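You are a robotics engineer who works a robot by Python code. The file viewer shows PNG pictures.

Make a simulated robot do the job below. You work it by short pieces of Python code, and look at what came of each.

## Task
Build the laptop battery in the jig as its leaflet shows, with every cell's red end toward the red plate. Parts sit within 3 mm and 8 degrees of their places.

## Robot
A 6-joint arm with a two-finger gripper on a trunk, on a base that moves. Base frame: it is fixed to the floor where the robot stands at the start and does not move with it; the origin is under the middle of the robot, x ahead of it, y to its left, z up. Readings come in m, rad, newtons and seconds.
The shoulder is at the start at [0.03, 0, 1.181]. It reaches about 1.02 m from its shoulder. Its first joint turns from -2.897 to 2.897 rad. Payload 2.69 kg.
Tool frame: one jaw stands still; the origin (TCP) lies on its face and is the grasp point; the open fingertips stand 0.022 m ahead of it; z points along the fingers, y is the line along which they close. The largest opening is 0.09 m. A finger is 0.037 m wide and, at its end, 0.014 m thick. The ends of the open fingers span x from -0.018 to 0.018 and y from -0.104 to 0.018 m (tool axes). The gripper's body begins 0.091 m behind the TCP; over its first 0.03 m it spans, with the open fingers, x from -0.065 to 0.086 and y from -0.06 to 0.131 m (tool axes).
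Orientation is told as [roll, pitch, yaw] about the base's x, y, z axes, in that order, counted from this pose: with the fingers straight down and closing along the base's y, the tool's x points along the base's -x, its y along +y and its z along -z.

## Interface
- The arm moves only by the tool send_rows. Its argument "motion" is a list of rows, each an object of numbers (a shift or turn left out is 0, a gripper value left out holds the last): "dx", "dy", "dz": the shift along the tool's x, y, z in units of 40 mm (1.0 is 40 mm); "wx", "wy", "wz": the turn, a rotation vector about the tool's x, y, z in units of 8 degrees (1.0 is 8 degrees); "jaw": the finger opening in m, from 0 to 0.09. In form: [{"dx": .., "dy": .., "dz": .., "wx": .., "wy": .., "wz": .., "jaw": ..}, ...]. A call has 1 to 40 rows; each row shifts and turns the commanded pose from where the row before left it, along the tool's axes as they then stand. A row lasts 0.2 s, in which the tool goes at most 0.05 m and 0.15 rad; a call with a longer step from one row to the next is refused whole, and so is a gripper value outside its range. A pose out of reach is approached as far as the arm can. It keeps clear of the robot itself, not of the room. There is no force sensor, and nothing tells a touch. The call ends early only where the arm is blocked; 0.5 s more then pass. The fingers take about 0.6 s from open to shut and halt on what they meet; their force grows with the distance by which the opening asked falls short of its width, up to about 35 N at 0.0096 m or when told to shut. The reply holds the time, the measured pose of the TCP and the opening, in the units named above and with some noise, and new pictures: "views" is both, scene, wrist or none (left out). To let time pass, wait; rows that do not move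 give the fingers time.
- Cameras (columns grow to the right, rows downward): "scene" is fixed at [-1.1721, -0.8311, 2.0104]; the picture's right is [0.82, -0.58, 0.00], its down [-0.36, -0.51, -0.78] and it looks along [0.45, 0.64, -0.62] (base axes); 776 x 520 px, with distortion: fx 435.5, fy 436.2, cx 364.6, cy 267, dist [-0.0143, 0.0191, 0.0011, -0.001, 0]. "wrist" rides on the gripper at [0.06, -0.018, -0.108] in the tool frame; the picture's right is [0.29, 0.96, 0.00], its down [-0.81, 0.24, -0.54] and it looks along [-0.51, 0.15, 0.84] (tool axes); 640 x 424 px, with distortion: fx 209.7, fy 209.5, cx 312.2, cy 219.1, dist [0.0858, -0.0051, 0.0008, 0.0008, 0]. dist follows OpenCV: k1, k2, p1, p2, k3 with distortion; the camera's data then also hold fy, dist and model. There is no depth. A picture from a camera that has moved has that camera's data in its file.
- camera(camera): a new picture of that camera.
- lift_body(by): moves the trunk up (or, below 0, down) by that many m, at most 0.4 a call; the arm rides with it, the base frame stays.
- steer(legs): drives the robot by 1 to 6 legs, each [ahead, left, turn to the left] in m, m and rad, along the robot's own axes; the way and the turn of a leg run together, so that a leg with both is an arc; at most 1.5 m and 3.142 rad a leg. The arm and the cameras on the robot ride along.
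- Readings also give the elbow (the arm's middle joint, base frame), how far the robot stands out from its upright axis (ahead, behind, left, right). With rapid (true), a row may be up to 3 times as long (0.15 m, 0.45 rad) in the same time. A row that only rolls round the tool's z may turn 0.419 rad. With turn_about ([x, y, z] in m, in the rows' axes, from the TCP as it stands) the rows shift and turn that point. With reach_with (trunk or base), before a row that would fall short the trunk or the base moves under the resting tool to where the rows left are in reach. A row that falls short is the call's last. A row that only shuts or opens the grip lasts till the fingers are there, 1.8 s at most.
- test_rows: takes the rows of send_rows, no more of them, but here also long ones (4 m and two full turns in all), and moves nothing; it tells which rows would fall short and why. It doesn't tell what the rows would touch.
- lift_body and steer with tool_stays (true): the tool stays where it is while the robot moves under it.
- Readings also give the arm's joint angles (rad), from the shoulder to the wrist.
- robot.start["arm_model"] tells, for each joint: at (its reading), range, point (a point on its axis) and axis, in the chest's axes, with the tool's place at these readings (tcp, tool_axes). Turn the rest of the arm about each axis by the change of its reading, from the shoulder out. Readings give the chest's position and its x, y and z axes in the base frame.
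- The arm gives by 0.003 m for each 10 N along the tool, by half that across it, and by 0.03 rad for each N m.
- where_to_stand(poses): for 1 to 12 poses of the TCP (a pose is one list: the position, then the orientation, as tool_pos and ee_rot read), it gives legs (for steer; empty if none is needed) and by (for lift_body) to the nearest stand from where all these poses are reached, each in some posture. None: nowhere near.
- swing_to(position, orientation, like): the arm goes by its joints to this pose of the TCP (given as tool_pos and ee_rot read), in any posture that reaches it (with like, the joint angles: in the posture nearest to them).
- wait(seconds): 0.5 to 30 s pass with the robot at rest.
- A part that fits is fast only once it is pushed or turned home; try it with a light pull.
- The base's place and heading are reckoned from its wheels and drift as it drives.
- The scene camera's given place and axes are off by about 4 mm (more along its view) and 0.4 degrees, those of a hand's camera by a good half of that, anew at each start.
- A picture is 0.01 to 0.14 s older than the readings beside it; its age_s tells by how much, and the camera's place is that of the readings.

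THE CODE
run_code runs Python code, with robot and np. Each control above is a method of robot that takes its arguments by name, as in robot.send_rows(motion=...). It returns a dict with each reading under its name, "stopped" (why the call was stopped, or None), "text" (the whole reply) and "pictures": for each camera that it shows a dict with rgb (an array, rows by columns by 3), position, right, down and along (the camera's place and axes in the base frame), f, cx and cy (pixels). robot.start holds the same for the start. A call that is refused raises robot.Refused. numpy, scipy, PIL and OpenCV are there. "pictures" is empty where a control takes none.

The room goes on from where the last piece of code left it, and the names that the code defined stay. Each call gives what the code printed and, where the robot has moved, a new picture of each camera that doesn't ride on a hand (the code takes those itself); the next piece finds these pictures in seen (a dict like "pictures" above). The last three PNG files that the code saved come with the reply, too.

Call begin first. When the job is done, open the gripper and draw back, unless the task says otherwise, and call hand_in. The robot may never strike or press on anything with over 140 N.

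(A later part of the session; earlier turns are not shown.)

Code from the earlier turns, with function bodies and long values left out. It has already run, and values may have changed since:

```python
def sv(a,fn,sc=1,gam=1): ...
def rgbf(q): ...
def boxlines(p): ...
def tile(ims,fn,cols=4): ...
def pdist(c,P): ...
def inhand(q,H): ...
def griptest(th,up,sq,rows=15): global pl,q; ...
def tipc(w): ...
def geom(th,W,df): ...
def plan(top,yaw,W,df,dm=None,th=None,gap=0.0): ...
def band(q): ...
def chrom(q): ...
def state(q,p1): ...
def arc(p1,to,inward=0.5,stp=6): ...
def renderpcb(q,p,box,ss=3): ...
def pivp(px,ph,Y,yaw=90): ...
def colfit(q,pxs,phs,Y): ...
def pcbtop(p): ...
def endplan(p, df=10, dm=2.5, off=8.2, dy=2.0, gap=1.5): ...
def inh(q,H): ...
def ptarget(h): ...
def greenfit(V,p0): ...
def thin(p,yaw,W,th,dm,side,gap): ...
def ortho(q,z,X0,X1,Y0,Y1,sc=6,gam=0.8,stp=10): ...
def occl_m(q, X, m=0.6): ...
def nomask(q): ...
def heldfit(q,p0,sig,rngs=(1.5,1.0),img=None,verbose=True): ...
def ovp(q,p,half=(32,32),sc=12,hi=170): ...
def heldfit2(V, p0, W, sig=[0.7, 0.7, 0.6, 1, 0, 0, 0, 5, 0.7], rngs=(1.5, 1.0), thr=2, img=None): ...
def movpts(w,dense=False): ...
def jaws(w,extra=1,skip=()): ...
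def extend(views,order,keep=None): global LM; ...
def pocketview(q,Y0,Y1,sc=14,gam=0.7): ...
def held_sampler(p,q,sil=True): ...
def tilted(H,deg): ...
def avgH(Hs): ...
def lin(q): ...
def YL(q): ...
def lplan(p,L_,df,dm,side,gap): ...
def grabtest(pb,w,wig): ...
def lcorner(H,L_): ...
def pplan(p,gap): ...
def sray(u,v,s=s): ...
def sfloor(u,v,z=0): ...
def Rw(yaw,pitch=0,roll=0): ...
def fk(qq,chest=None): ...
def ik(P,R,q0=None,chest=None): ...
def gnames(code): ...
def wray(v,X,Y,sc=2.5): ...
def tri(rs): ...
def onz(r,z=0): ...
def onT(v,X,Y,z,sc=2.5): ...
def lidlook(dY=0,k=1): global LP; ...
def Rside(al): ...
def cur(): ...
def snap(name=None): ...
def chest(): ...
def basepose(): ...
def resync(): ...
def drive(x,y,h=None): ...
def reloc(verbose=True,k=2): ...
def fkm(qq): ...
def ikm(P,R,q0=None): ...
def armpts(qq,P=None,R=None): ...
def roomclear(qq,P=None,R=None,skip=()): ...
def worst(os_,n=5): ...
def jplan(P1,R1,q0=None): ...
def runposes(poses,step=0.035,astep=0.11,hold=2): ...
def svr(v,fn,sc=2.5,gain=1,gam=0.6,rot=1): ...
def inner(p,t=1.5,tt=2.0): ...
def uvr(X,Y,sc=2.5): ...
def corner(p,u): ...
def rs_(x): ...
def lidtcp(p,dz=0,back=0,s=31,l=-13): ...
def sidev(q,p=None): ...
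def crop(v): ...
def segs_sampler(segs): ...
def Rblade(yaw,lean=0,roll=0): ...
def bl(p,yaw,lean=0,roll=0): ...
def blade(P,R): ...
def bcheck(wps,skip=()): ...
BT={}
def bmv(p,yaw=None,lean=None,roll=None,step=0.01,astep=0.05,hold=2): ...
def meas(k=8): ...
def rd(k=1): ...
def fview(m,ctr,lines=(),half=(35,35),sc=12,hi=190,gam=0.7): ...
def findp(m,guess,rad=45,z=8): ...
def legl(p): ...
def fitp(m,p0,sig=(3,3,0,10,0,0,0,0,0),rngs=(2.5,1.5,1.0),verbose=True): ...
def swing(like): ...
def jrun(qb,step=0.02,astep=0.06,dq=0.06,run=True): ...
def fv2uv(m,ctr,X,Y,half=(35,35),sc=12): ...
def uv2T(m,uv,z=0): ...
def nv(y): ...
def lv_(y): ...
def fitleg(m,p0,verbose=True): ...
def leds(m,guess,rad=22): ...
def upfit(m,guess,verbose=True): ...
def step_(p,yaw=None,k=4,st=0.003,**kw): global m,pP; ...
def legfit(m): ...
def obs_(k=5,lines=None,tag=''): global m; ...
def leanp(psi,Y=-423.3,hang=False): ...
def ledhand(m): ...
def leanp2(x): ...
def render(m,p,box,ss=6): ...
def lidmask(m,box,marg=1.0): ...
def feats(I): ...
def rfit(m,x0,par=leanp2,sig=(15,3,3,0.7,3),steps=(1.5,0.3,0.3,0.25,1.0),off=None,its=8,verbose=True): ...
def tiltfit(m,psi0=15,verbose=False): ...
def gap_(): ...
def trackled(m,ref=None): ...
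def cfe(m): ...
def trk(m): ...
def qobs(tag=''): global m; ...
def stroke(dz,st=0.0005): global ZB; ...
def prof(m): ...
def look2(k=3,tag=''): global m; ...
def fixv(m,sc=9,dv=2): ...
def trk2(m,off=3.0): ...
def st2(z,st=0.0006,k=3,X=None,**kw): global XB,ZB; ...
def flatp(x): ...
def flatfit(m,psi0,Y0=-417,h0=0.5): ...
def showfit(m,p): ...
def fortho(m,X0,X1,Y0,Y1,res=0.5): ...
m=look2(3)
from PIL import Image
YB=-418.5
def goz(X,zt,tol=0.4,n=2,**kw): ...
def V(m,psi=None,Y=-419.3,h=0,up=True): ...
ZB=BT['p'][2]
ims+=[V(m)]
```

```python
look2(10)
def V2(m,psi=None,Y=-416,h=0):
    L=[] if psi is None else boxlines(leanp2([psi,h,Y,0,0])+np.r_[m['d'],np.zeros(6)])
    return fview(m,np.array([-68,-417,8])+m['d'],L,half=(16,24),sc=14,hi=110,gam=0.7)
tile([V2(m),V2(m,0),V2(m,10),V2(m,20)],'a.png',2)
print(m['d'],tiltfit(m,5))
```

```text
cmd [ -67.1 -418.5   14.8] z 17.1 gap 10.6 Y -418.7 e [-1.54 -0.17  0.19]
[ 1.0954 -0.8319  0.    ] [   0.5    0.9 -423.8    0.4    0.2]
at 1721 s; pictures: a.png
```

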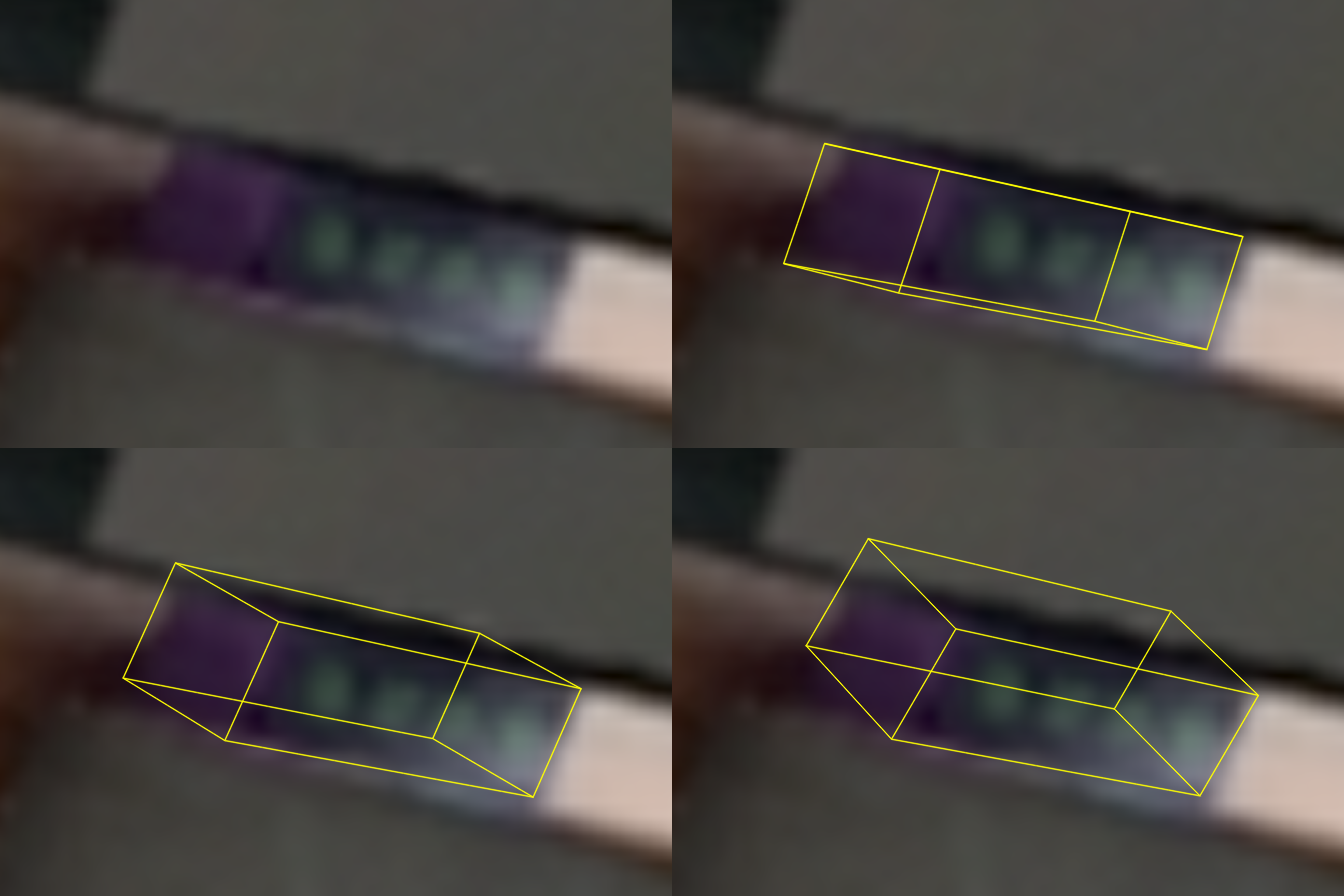

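```python
bmv([-67.1,YB,BT['p'][2]+1.0],lean=0.3,step=0.001);look2(6)
tile([V2(m),V2(m,10,-415),V2(m,20,-415),V2(m,30,-415)],'a.png',2)
```

```text
cmd [ -67.1 -418.5   15.8] z 15.2 gap 10.3 Y -417.9 e [-1.47 -0.3   0.16]
at 1722 s; pictures: scene, a.png
```

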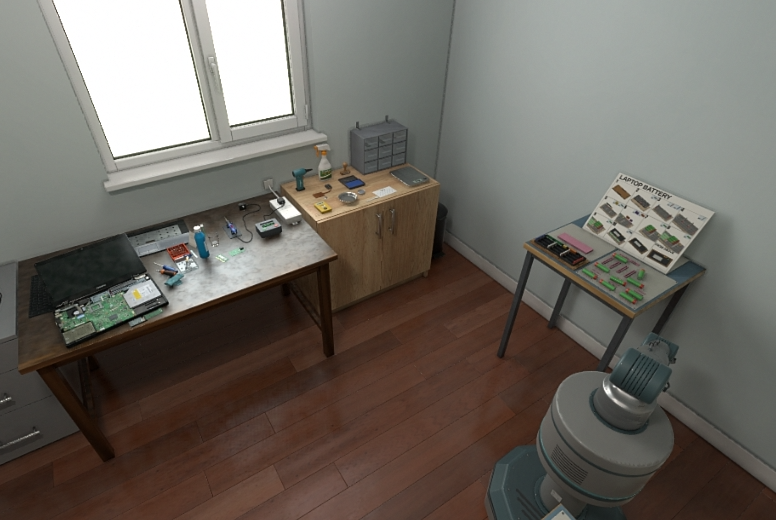

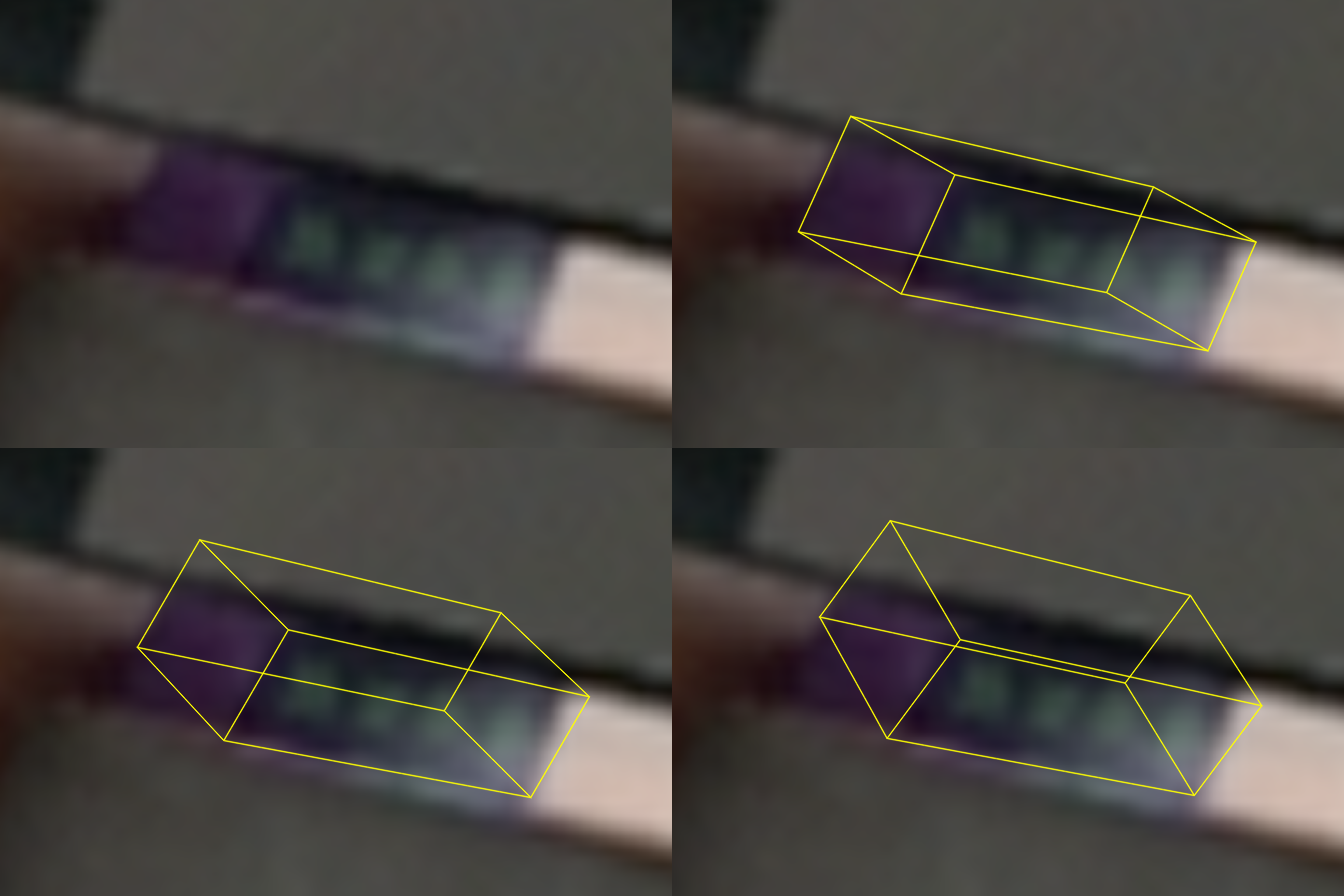

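```python
bmv([-67.3,YB,BT['p'][2]+1.6],step=0.0016);look2(6)
tile([V2(m),V2(m,10,-415.5),V2(m,20,-415.5),V2(m,30,-415.5)],'a.png',2)
```

```text
cmd [ -67.3 -418.5   17.4] z 17.7 gap 11.2 Y -417.9 e [-1.47 -0.13  0.18]
at 1724 s; pictures: scene, a.png
```

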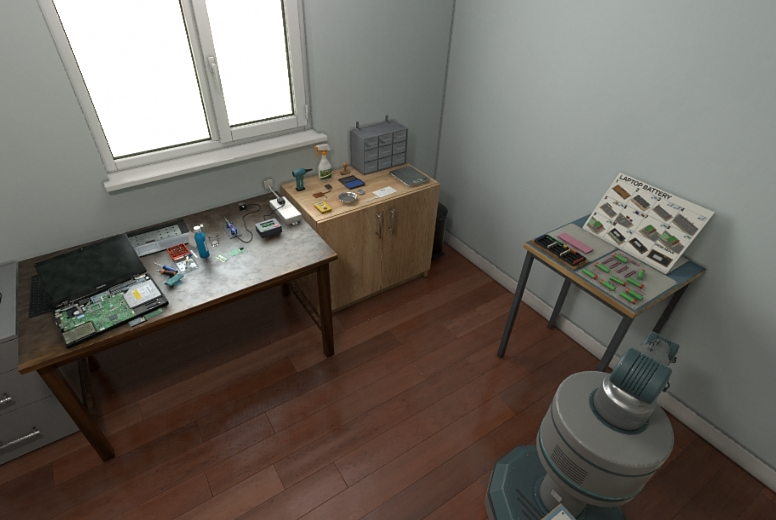

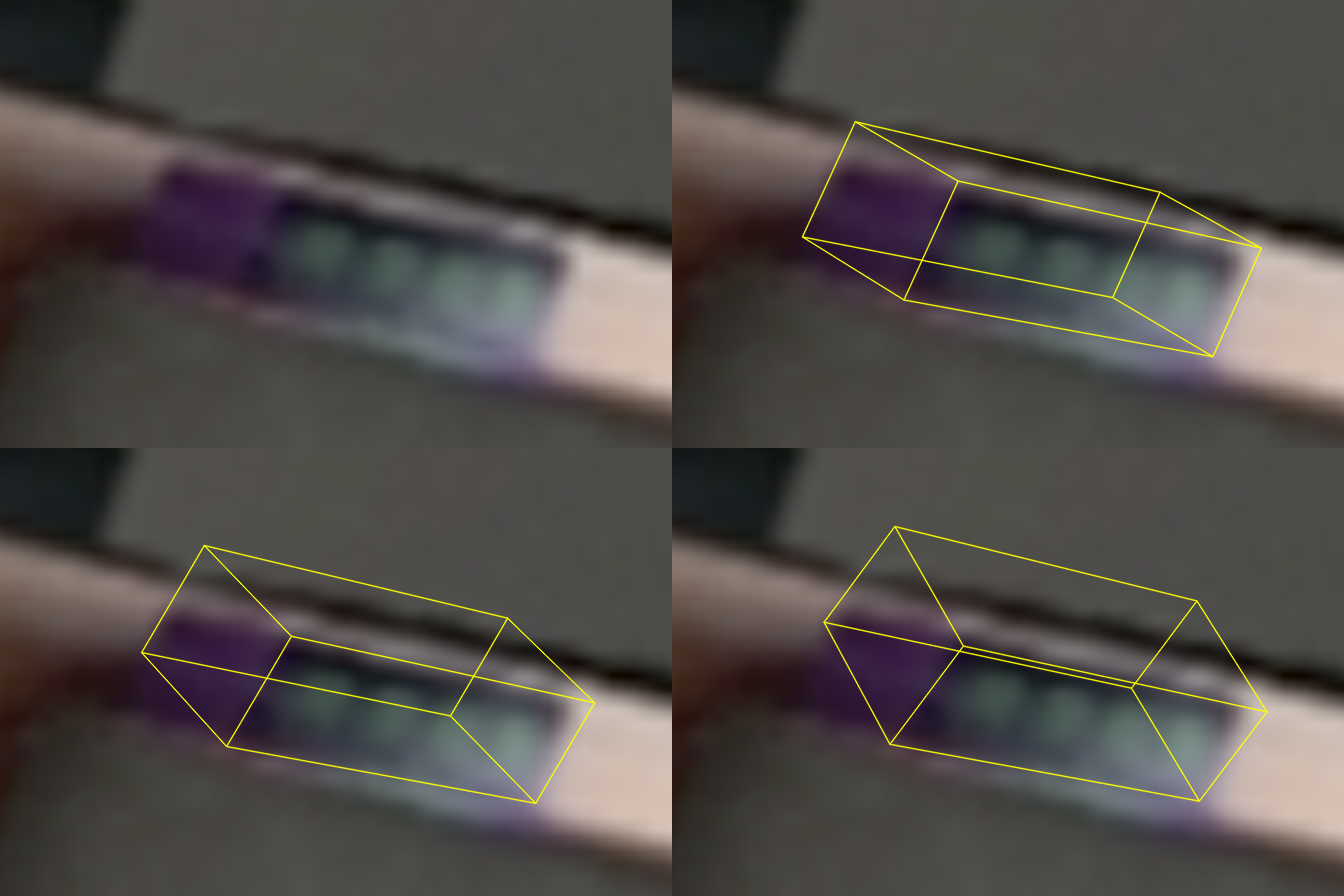

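```python
def pat(X,z0=15.0,dz=3.3,lk=True):
    bmv([X-5,YB,z0+dz],lean=0,step=0.003,hold=0)
    bmv([X-5,YB,z0],step=0.003,hold=0)
    bmv([X,YB,z0],step=0.0015,hold=1)
    if lk: look2(2,'  pinch')
    bmv([X,YB,z0+dz],step=0.0012);look2(4,'  top  ');return gap_()
for i in range(3): pat(-73)
```

```text
pinch cmd [ -73.  -418.5   15. ] z 16.1 gap 16.4 Y -418.6 e [-1.53 -0.2   0.2 ]
  top   cmd [ -73.  -418.5   18.3] z 17.4 gap 15.6 Y -417.9 e [-1.5  -0.15  0.26]
  pinch cmd [ -73.  -418.5   15. ] z 15.4 gap 16.0 Y -419.5 e [-1.52 -0.16  0.21]
  top   cmd [ -73.  -418.5   18.3] z 19.2 gap 16.4 Y -419.1 e [-1.47 -0.18  0.25]
  pinch cmd [ -73.  -418.5   15. ] z 15.5 gap 15.9 Y -420.5 e [-1.46 -0.27  0.24]
  top   cmd [ -73.  -418.5   18.3] z 20.4 gap 16.2 Y -419.3 e [-1.47 -0.18  0.24]
at 1735 s; pictures: scene
```

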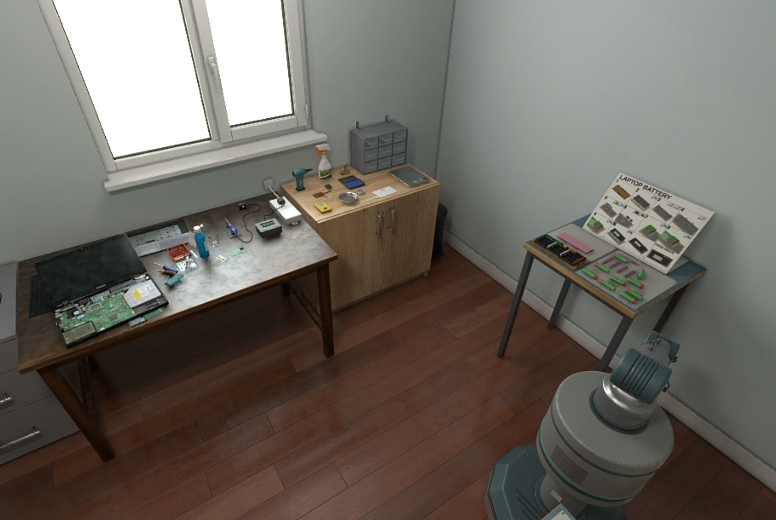

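```python
pat(-65.9,z0=14.8)
tile([V2(m),V2(m,20,-415.5),V2(m,30,-415.5),V2(m,40,-415.5)],'a.png',2)
```

```text
pinch cmd [ -65.9 -418.5   14.8] z 14.7 gap 11.0 Y -421.2 e [-1.35 -0.34  0.33]
  top   cmd [ -65.9 -418.5   18.1] z 18.6 gap 8.4 Y -419.9 e [-1.44 -0.14  0.23]
at 1739 s; pictures: scene, a.png
```

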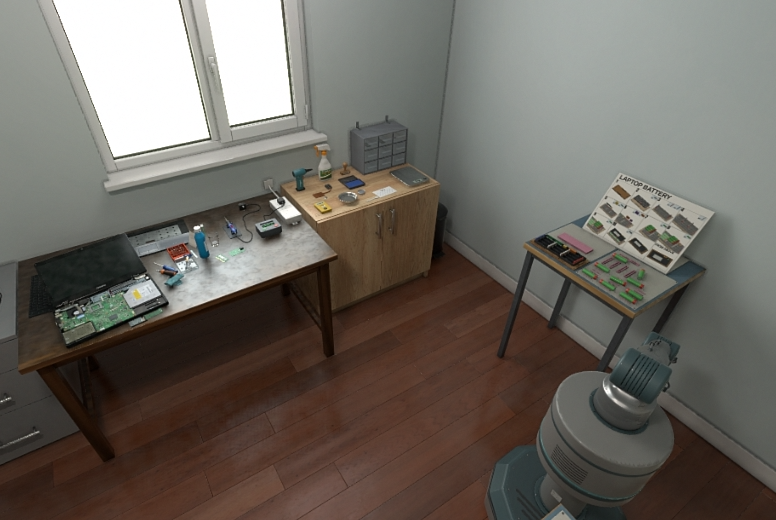

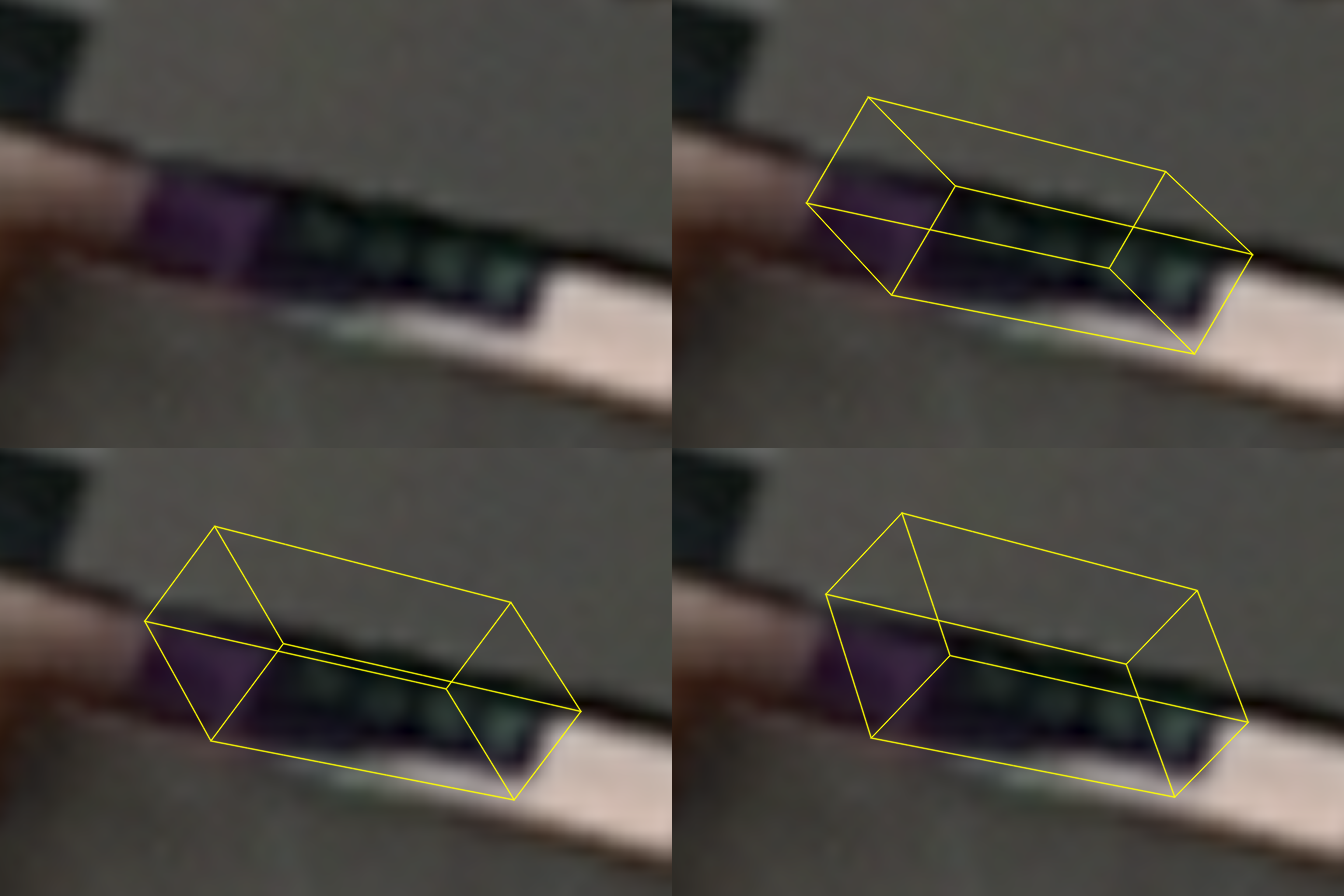

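```python
def pat(X,z0=15.0,dz=3.3,back=5):
    bmv([X-back,YB,BT['p'][2]+0.5],lean=0,step=0.003,hold=0)
    bmv([X-back,YB,z0],step=0.003,hold=0)
    bmv([X,YB,z0],step=0.0015,hold=1)
    look2(2,'  pinch');ims.append(V2(m))
    bmv([X,YB,z0+dz],step=0.0012);look2(4,'  top  ');ims.append(V2(m));return gap_()
YB=-417.5;ims=[]
pat(-66.0,z0=14.1,dz=3.2,back=9)
tile(ims+[V2(m,30,-416),V2(m,40,-416)],'a.png',2)
```

```text
pinch cmd [ -66.  -417.5   14.1] z 14.5 gap 10.4 Y -419.4 e [-1.4  -0.4   0.11]
  top   cmd [ -66.  -417.5   17.3] z 17.0 gap 10.0 Y -419.4 e [-1.42 -0.39  0.35]
at 1744 s; pictures: scene, a.png
```

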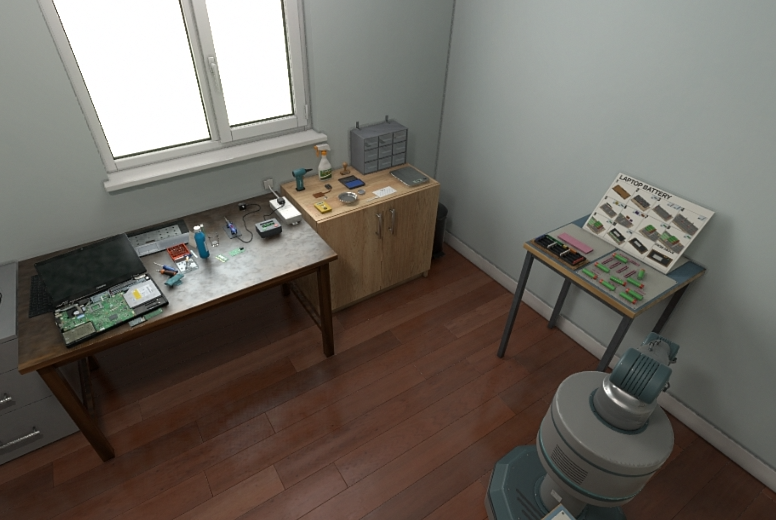

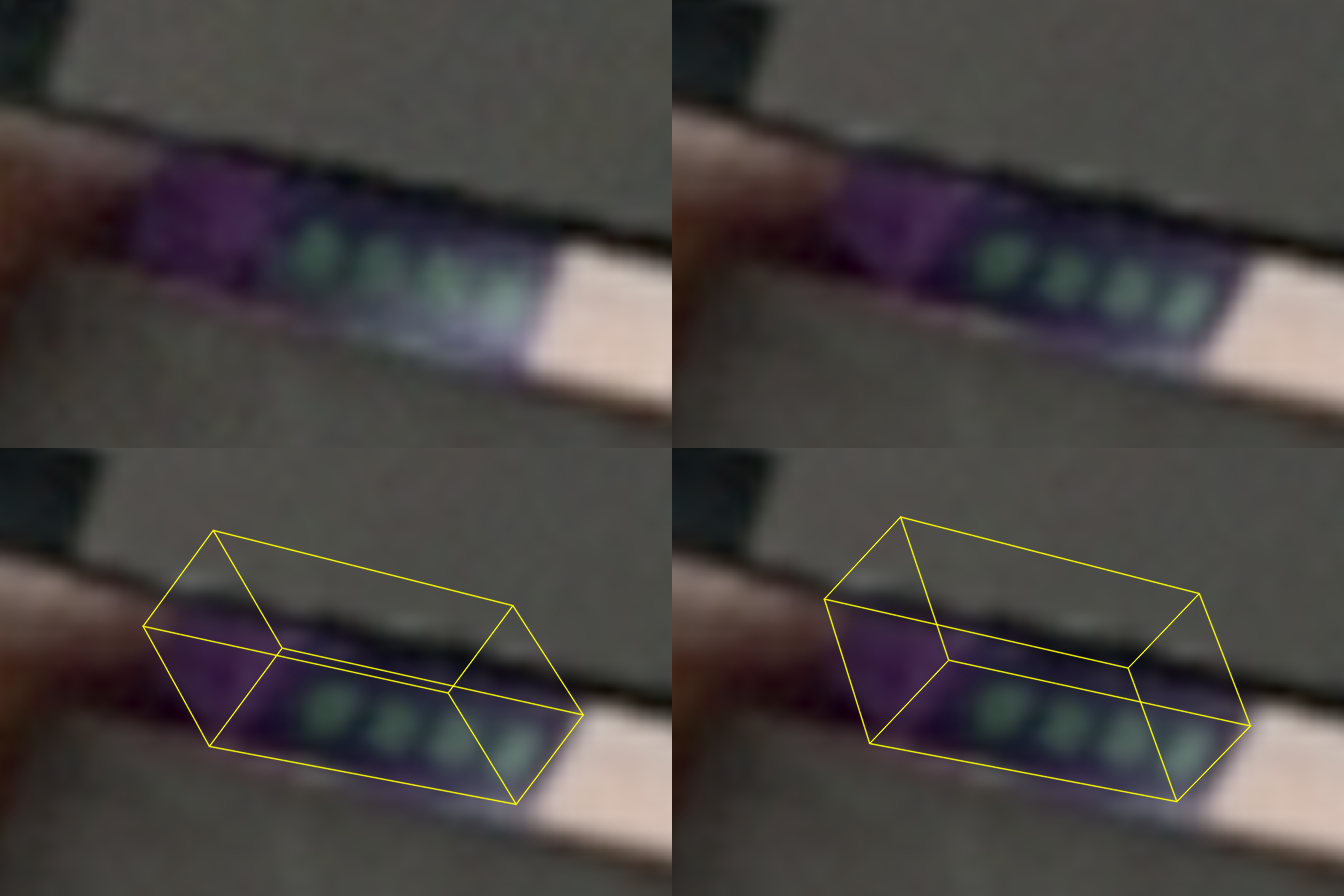

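```python
bmv([-66.0,YB,17.7],step=0.0004);look2(6)
tile([V2(m),V2(m,25,-415.5),V2(m,32,-415.5),V2(m,40,-415.5)],'a.png',2)
```

```text
cmd [ -66.  -417.5   17.7] z 16.9 gap 10.0 Y -419.2 e [-1.39 -0.46  0.29]
at 1744 s; pictures: scene, a.png
```

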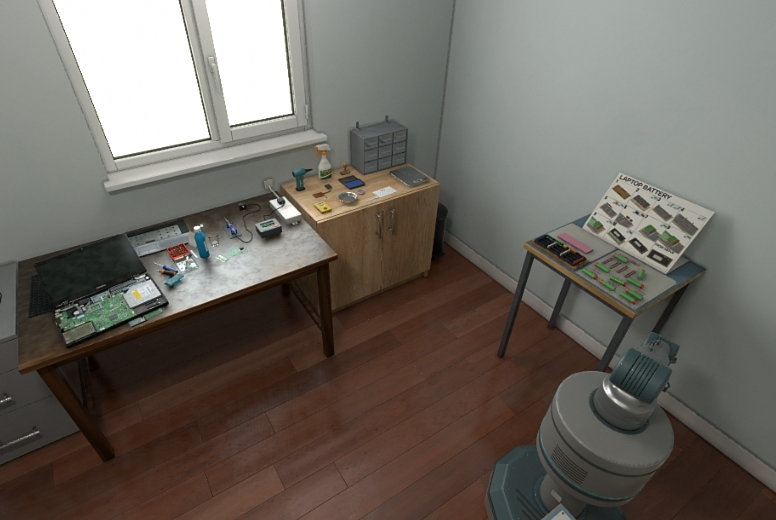

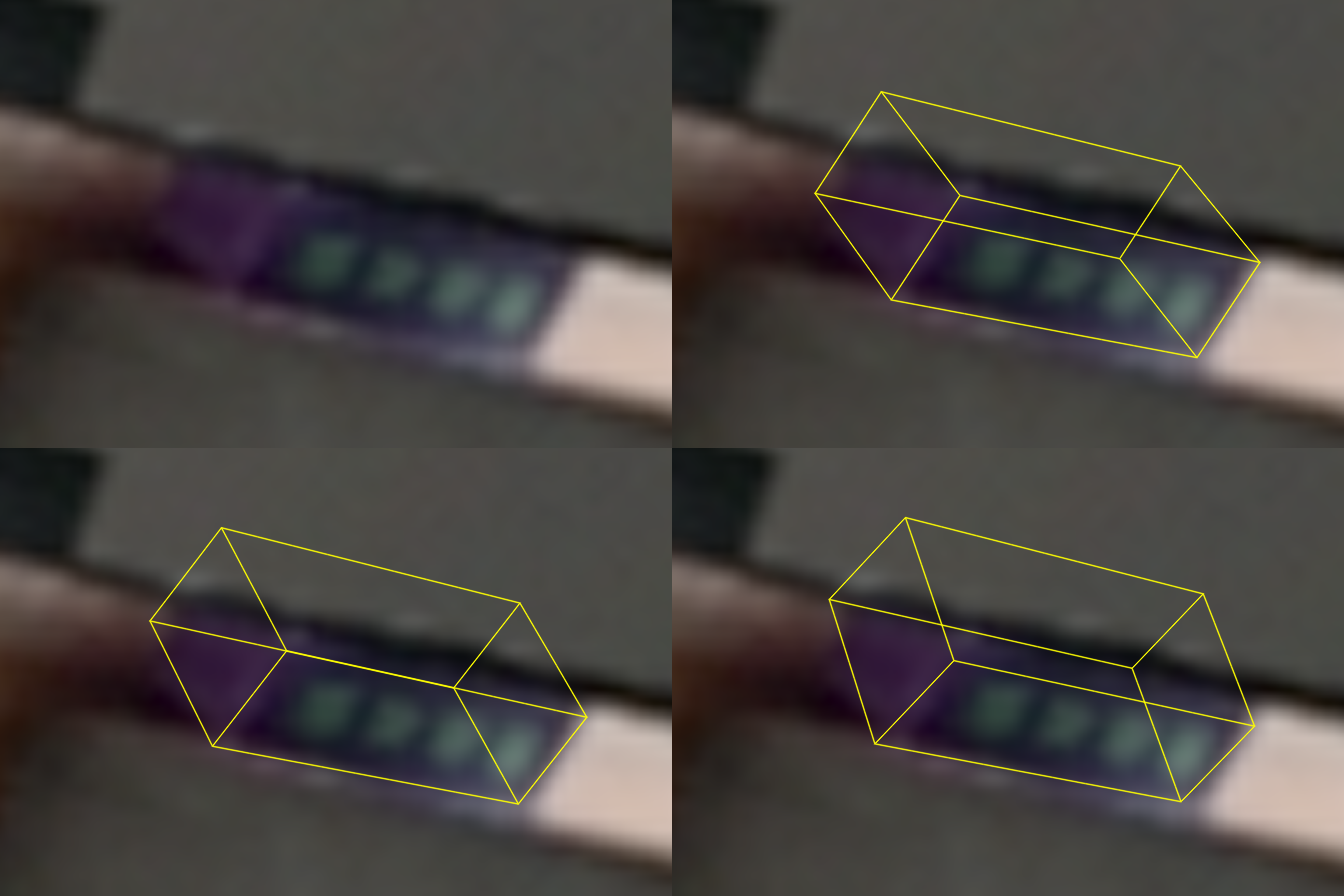

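```python
bmv([-66.0,YB+3,17.7],step=0.0008);look2(6)
tile([V2(m),V2(m,25,-414.5),V2(m,32,-414.5),V2(m,40,-414.5)],'a.png',2)
```

```text
cmd [ -66.  -414.5   17.7] z 18.1 gap 9.9 Y -416.8 e [-1.39 -0.47  0.29]
at 1746 s; pictures: scene, a.png
```

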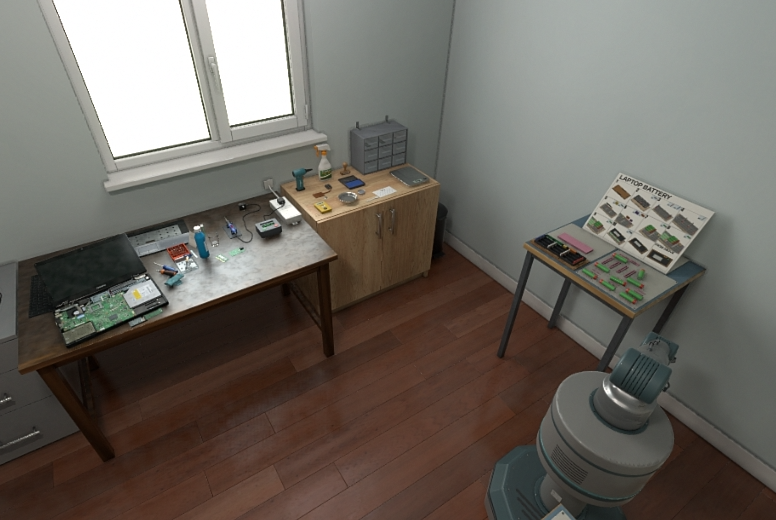

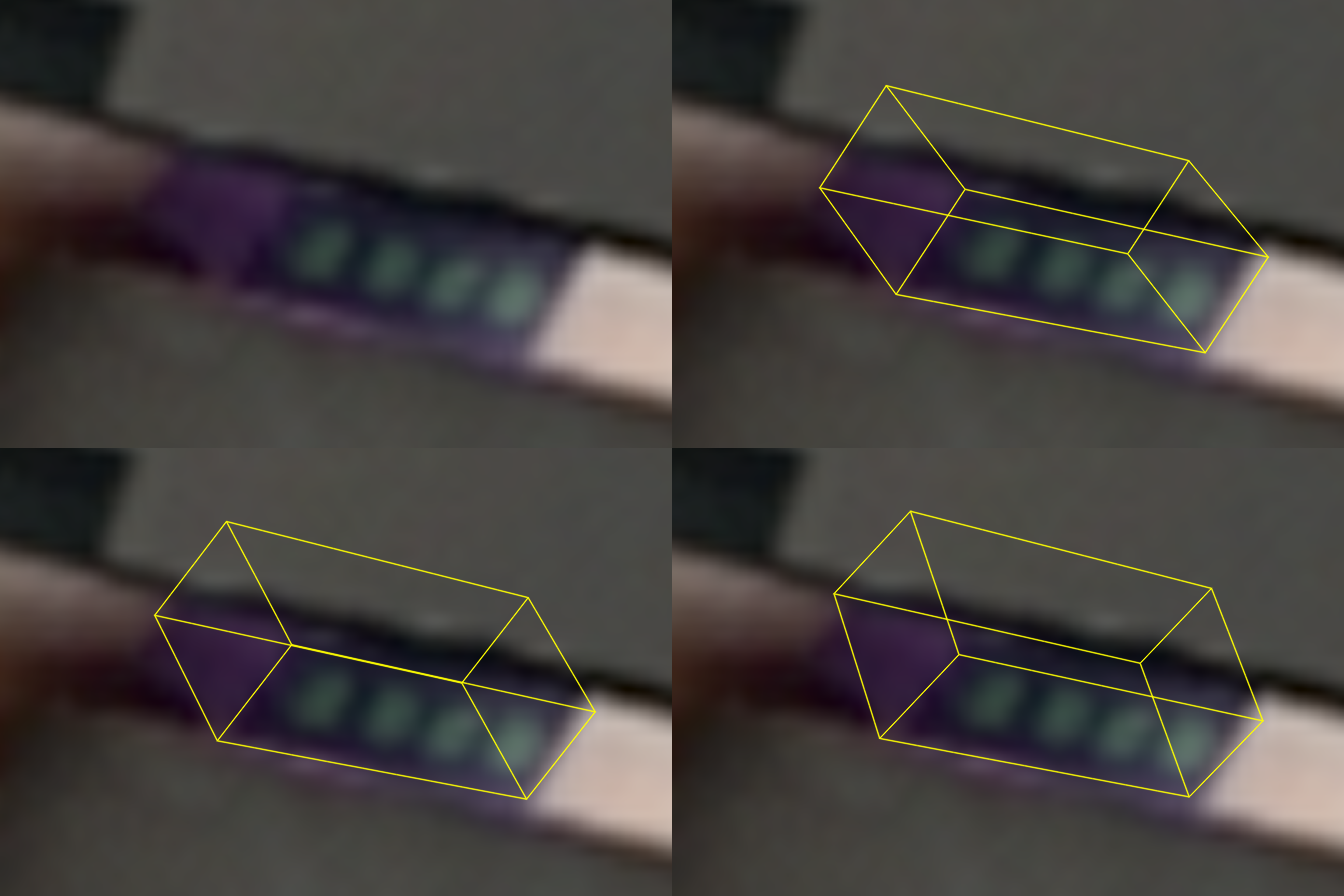

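```python
bmv([-66.0,YB,18.3],step=0.0008);look2(6)
tile([V2(m),V2(m,25,-415.5),V2(m,32,-415.5),V2(m,40,-415.5)],'a.png',2)
```

```text
cmd [ -66.  -417.5   18.3] z 17.9 gap 8.0 Y -418.2 e [-1.5  -0.17  0.27]
at 1747 s; pictures: scene, a.png
```

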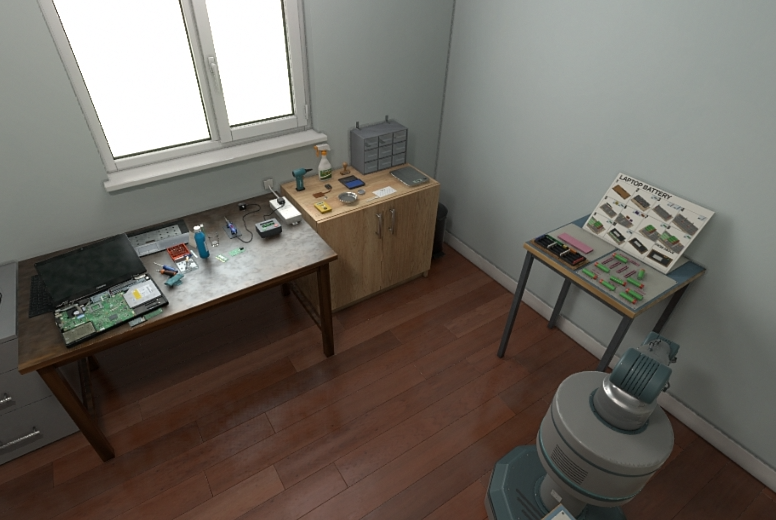

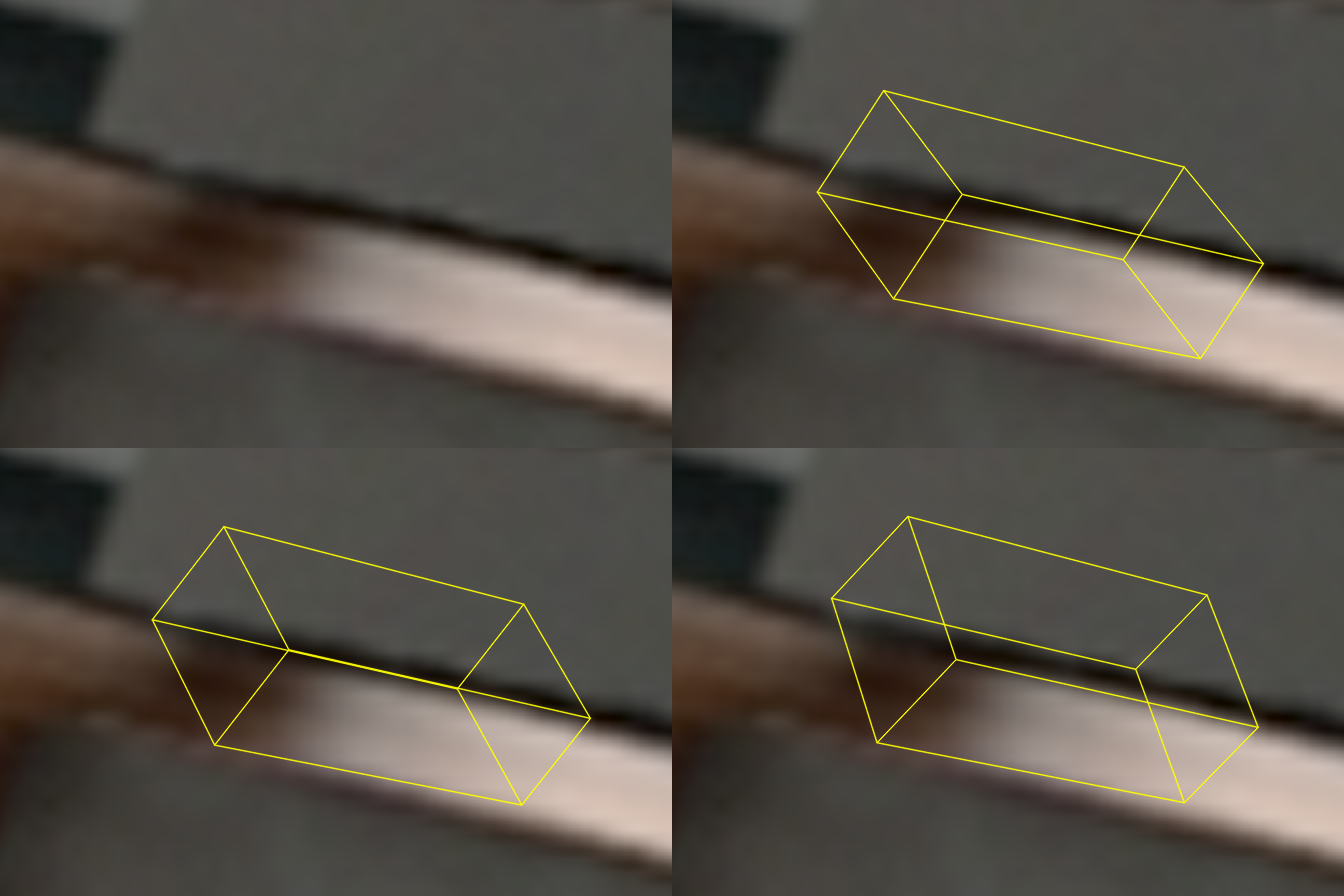

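```python
look2(3)
A=np.clip(rgbf(m),0,255)[:212,160:480].copy()
bmv([-70,YB,45],step=0.004);bmv([-125,YB,50],step=0.01);look2(3)
B=np.clip(rgbf(m),0,255)[:212,160:480]
sv(np.hstack([A,B]),'a.png',sc=3,gam=0.7)
```

```text
cmd [ -66.  -417.5   18.3] z 17.9 gap 7.9 Y -418.1 e [-1.5  -0.17  0.27]
 cmd [-125.  -417.5   50. ] z 48.5 gap 70.3 Y -417.3 e [-1.48 -0.2   0.22]
at 1751 s; pictures: scene, a.png
```

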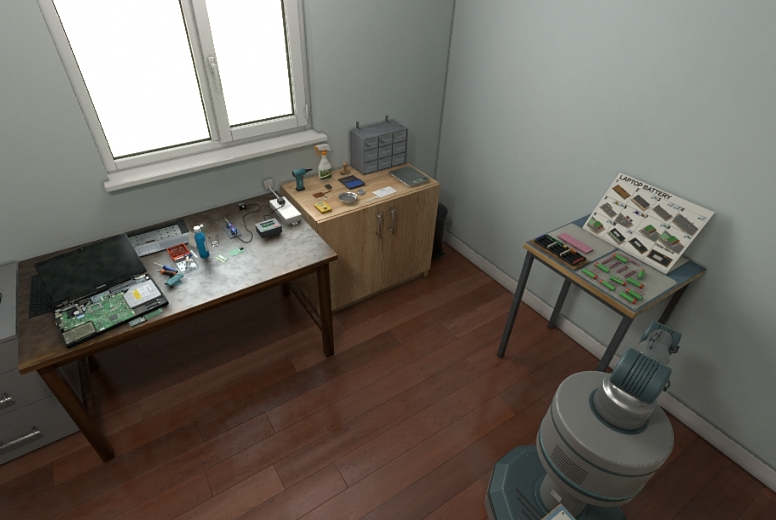

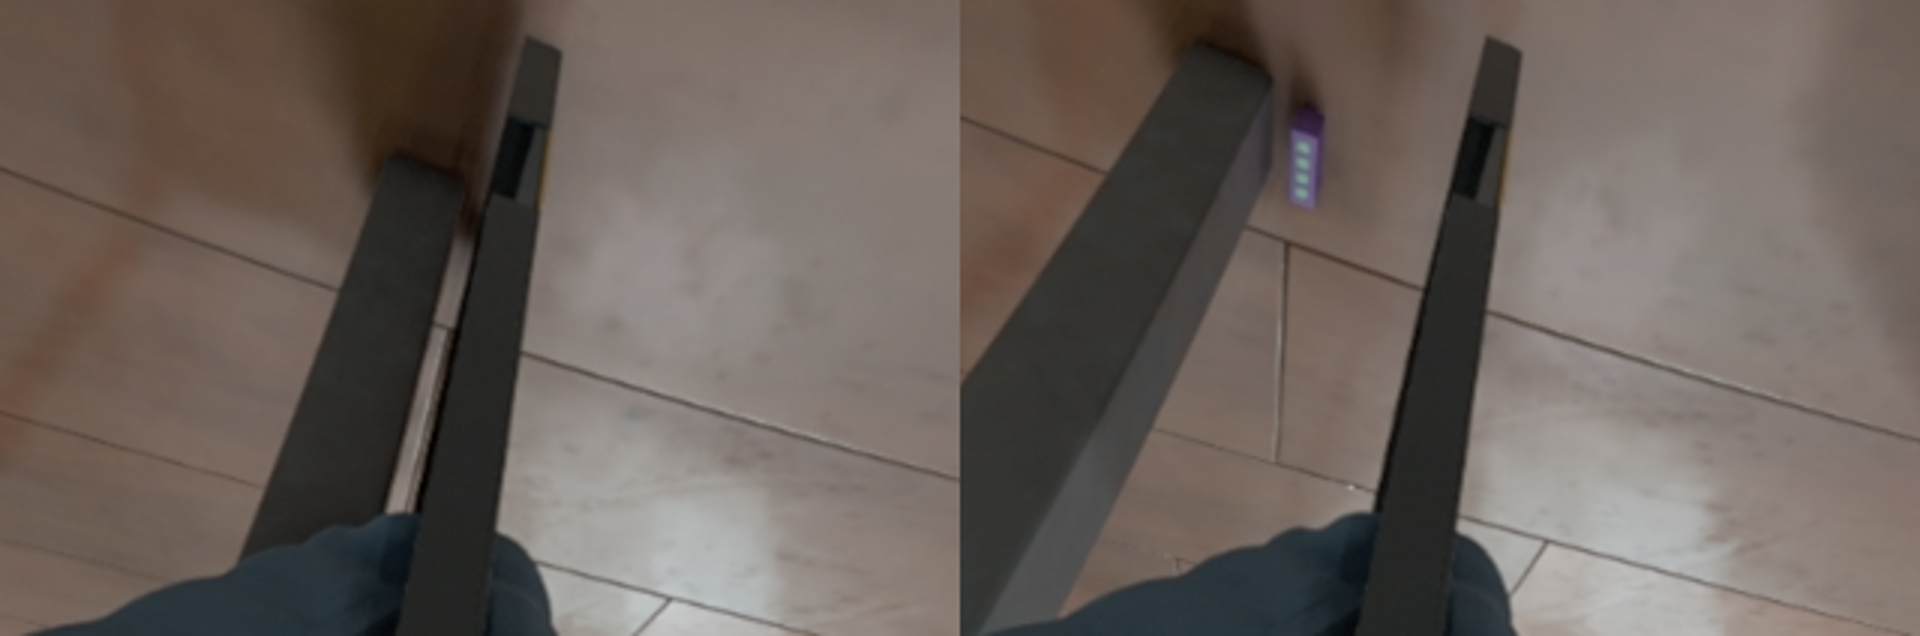

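```python
resync();YB=-417.5
p_=upfit(m,[-73,-417]);print(p_-np.r_[m['d'],np.zeros(6)])
bmv([-100,YB,10],yaw=-1.2,lean=0,roll=0.3,step=0.006);look2(3)
bmv([-90,YB,2.0],step=0.003);look2(3)
Image.fromarray(V(m)).save('a.png')
```

```text
leds 4 [ -74.93 -416.04   16.  ] 89.5 [-7.4 -2.4  2.5  7.4]
[ -74.3409 -414.6281   16.       89.4581   24.       10.       16.        0.        0.    ]
 cmd [-100.  -417.5   10. ] z 11.9 gap 37.6 Y -416.4 e [-1.52 -0.19  0.24]
 cmd [ -90.  -417.5    2. ] z 4.6 gap 28.1 Y -417.1 e [-1.49 -0.18  0.27]
at 1755 s; pictures: scene, a.png
```

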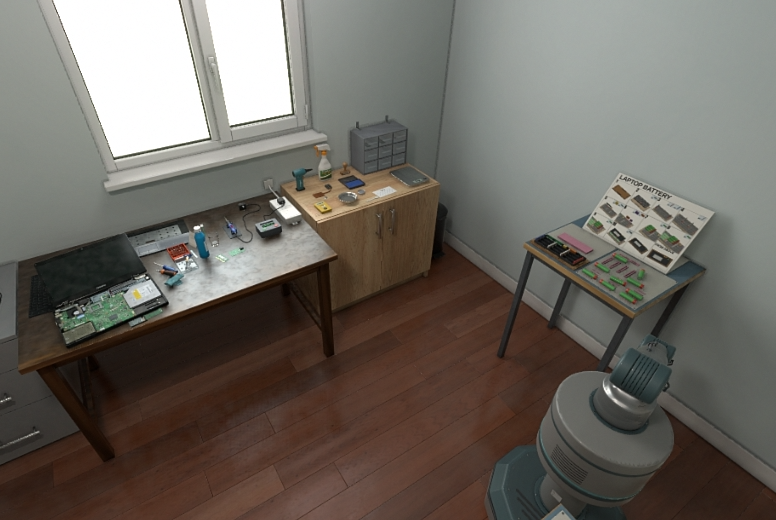

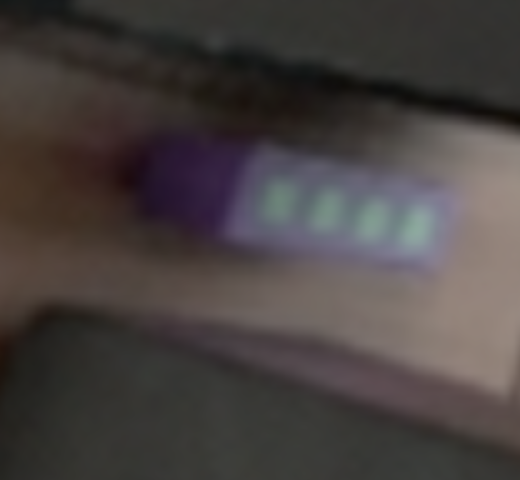

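```python
ims=[]
bmv([-84,-412,0.0],step=0.003);look2(2)
bmv([-73,-417.5,0.0],step=0.002);look2(2);ims.append(V2(m))
bmv([-68,-419,0.0],step=0.0012);look2(4);ims.append(V2(m))
print(trk(m),(93.3-trk(m))/0.61)
tile(ims+[V2(m,0,-417)],'a.png',2)
```

```text
cmd [ -84. -412.    0.] z 1.7 gap 21.5 Y -412.2 e [-1.51 -0.16  0.27]
 cmd [ -73.  -417.5    0. ] z 3.3 gap 10.6 Y -416.6 e [-1.42 -0.3   0.27]
 cmd [ -68. -419.    0.] z 2.3 gap 9.7 Y -417.7 e [-1.19 -0.69  0.13]
93.0 0.4918032786885199
at 1759 s; pictures: scene, a.png
```

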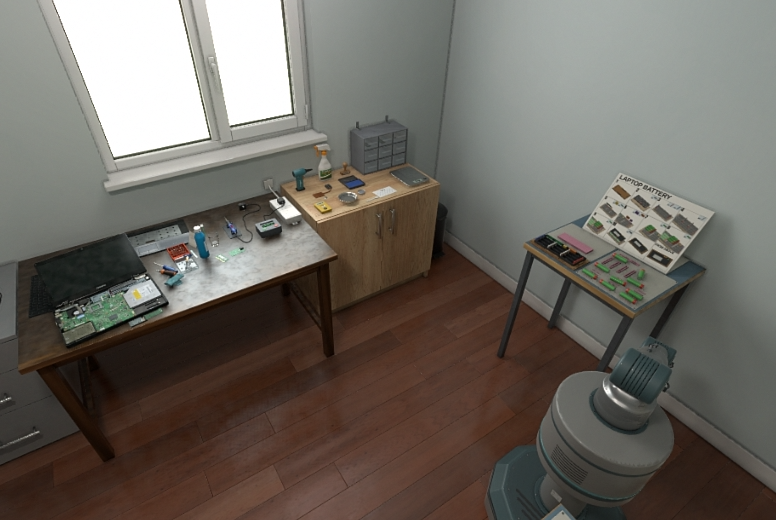

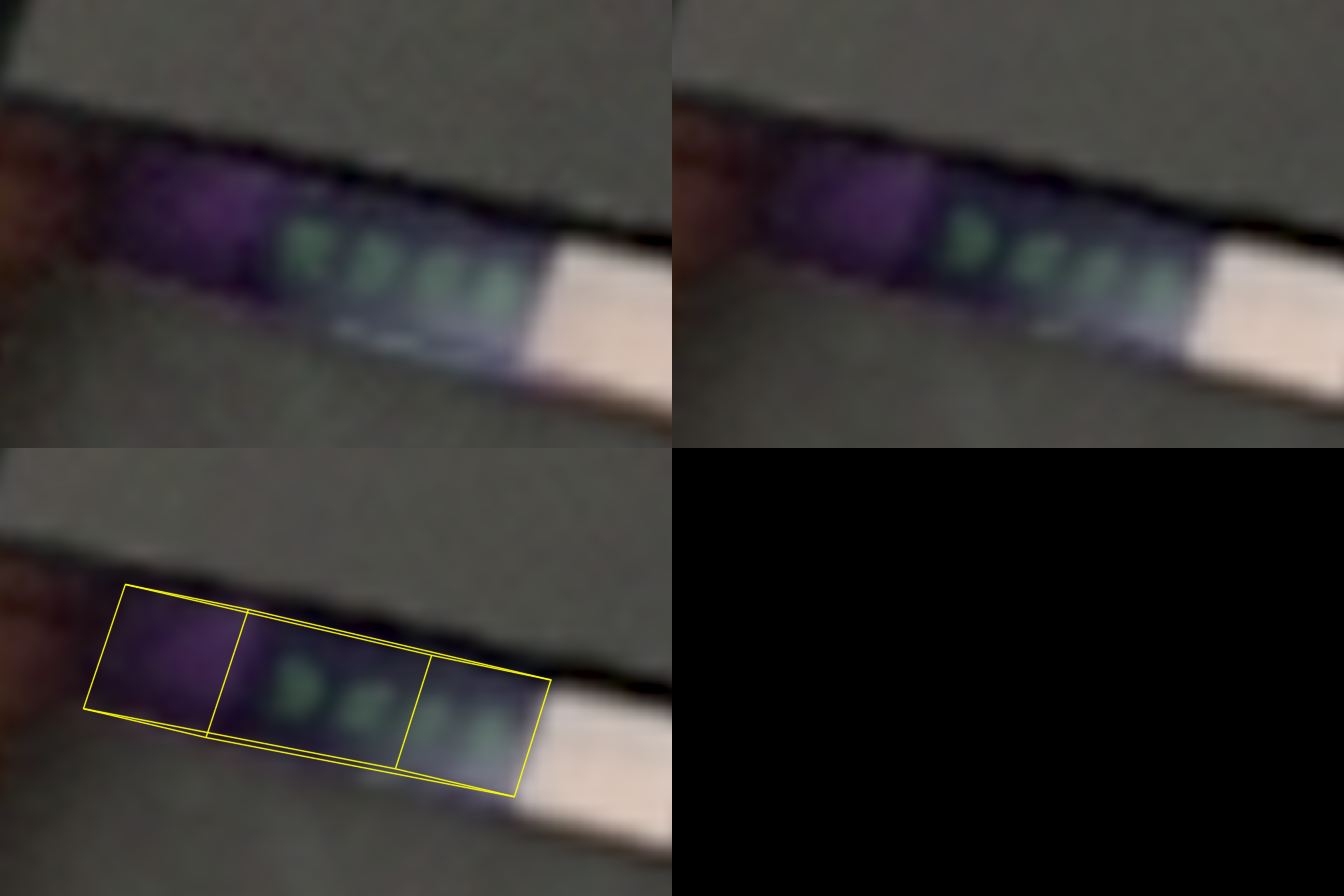

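```python
YB=-419;XB=-68;T0=93.0;C0=2.3;ZOFF=2.3
fx=[fixv(m)]
def st(z,stp=0.0008,X=None,**kw):
    global XB
    XB=XB if X is None else X
    bmv([XB,YB,z],step=stp,astep=0.025,**kw);look2(4);t=trk(m);c=C0+(T0-t)/0.61
    print('      trk %.2f c %.1f lift %.1f'%(t,c,z+ZOFF-c));fx.append(fixv(m));return c
for z in (4,8,11): c=st(z)
tile(fx,'a.png',4)
```

```text
cmd [ -68. -419.    4.] z 5.6 gap 9.8 Y -418.5 e [-1.13 -0.78  0.24]
      trk 92.00 c 3.9 lift 2.4
 cmd [ -68. -419.    8.] z 10.2 gap 9.5 Y -418.2 e [-1.2  -0.77  0.14]
      trk 89.25 c 8.4 lift 1.9
 cmd [ -68. -419.   11.] z 13.8 gap 9.7 Y -419.3 e [-1.12 -0.59  0.22]
      trk 88.25 c 10.1 lift 3.2
at 1764 s; pictures: scene, a.png
```

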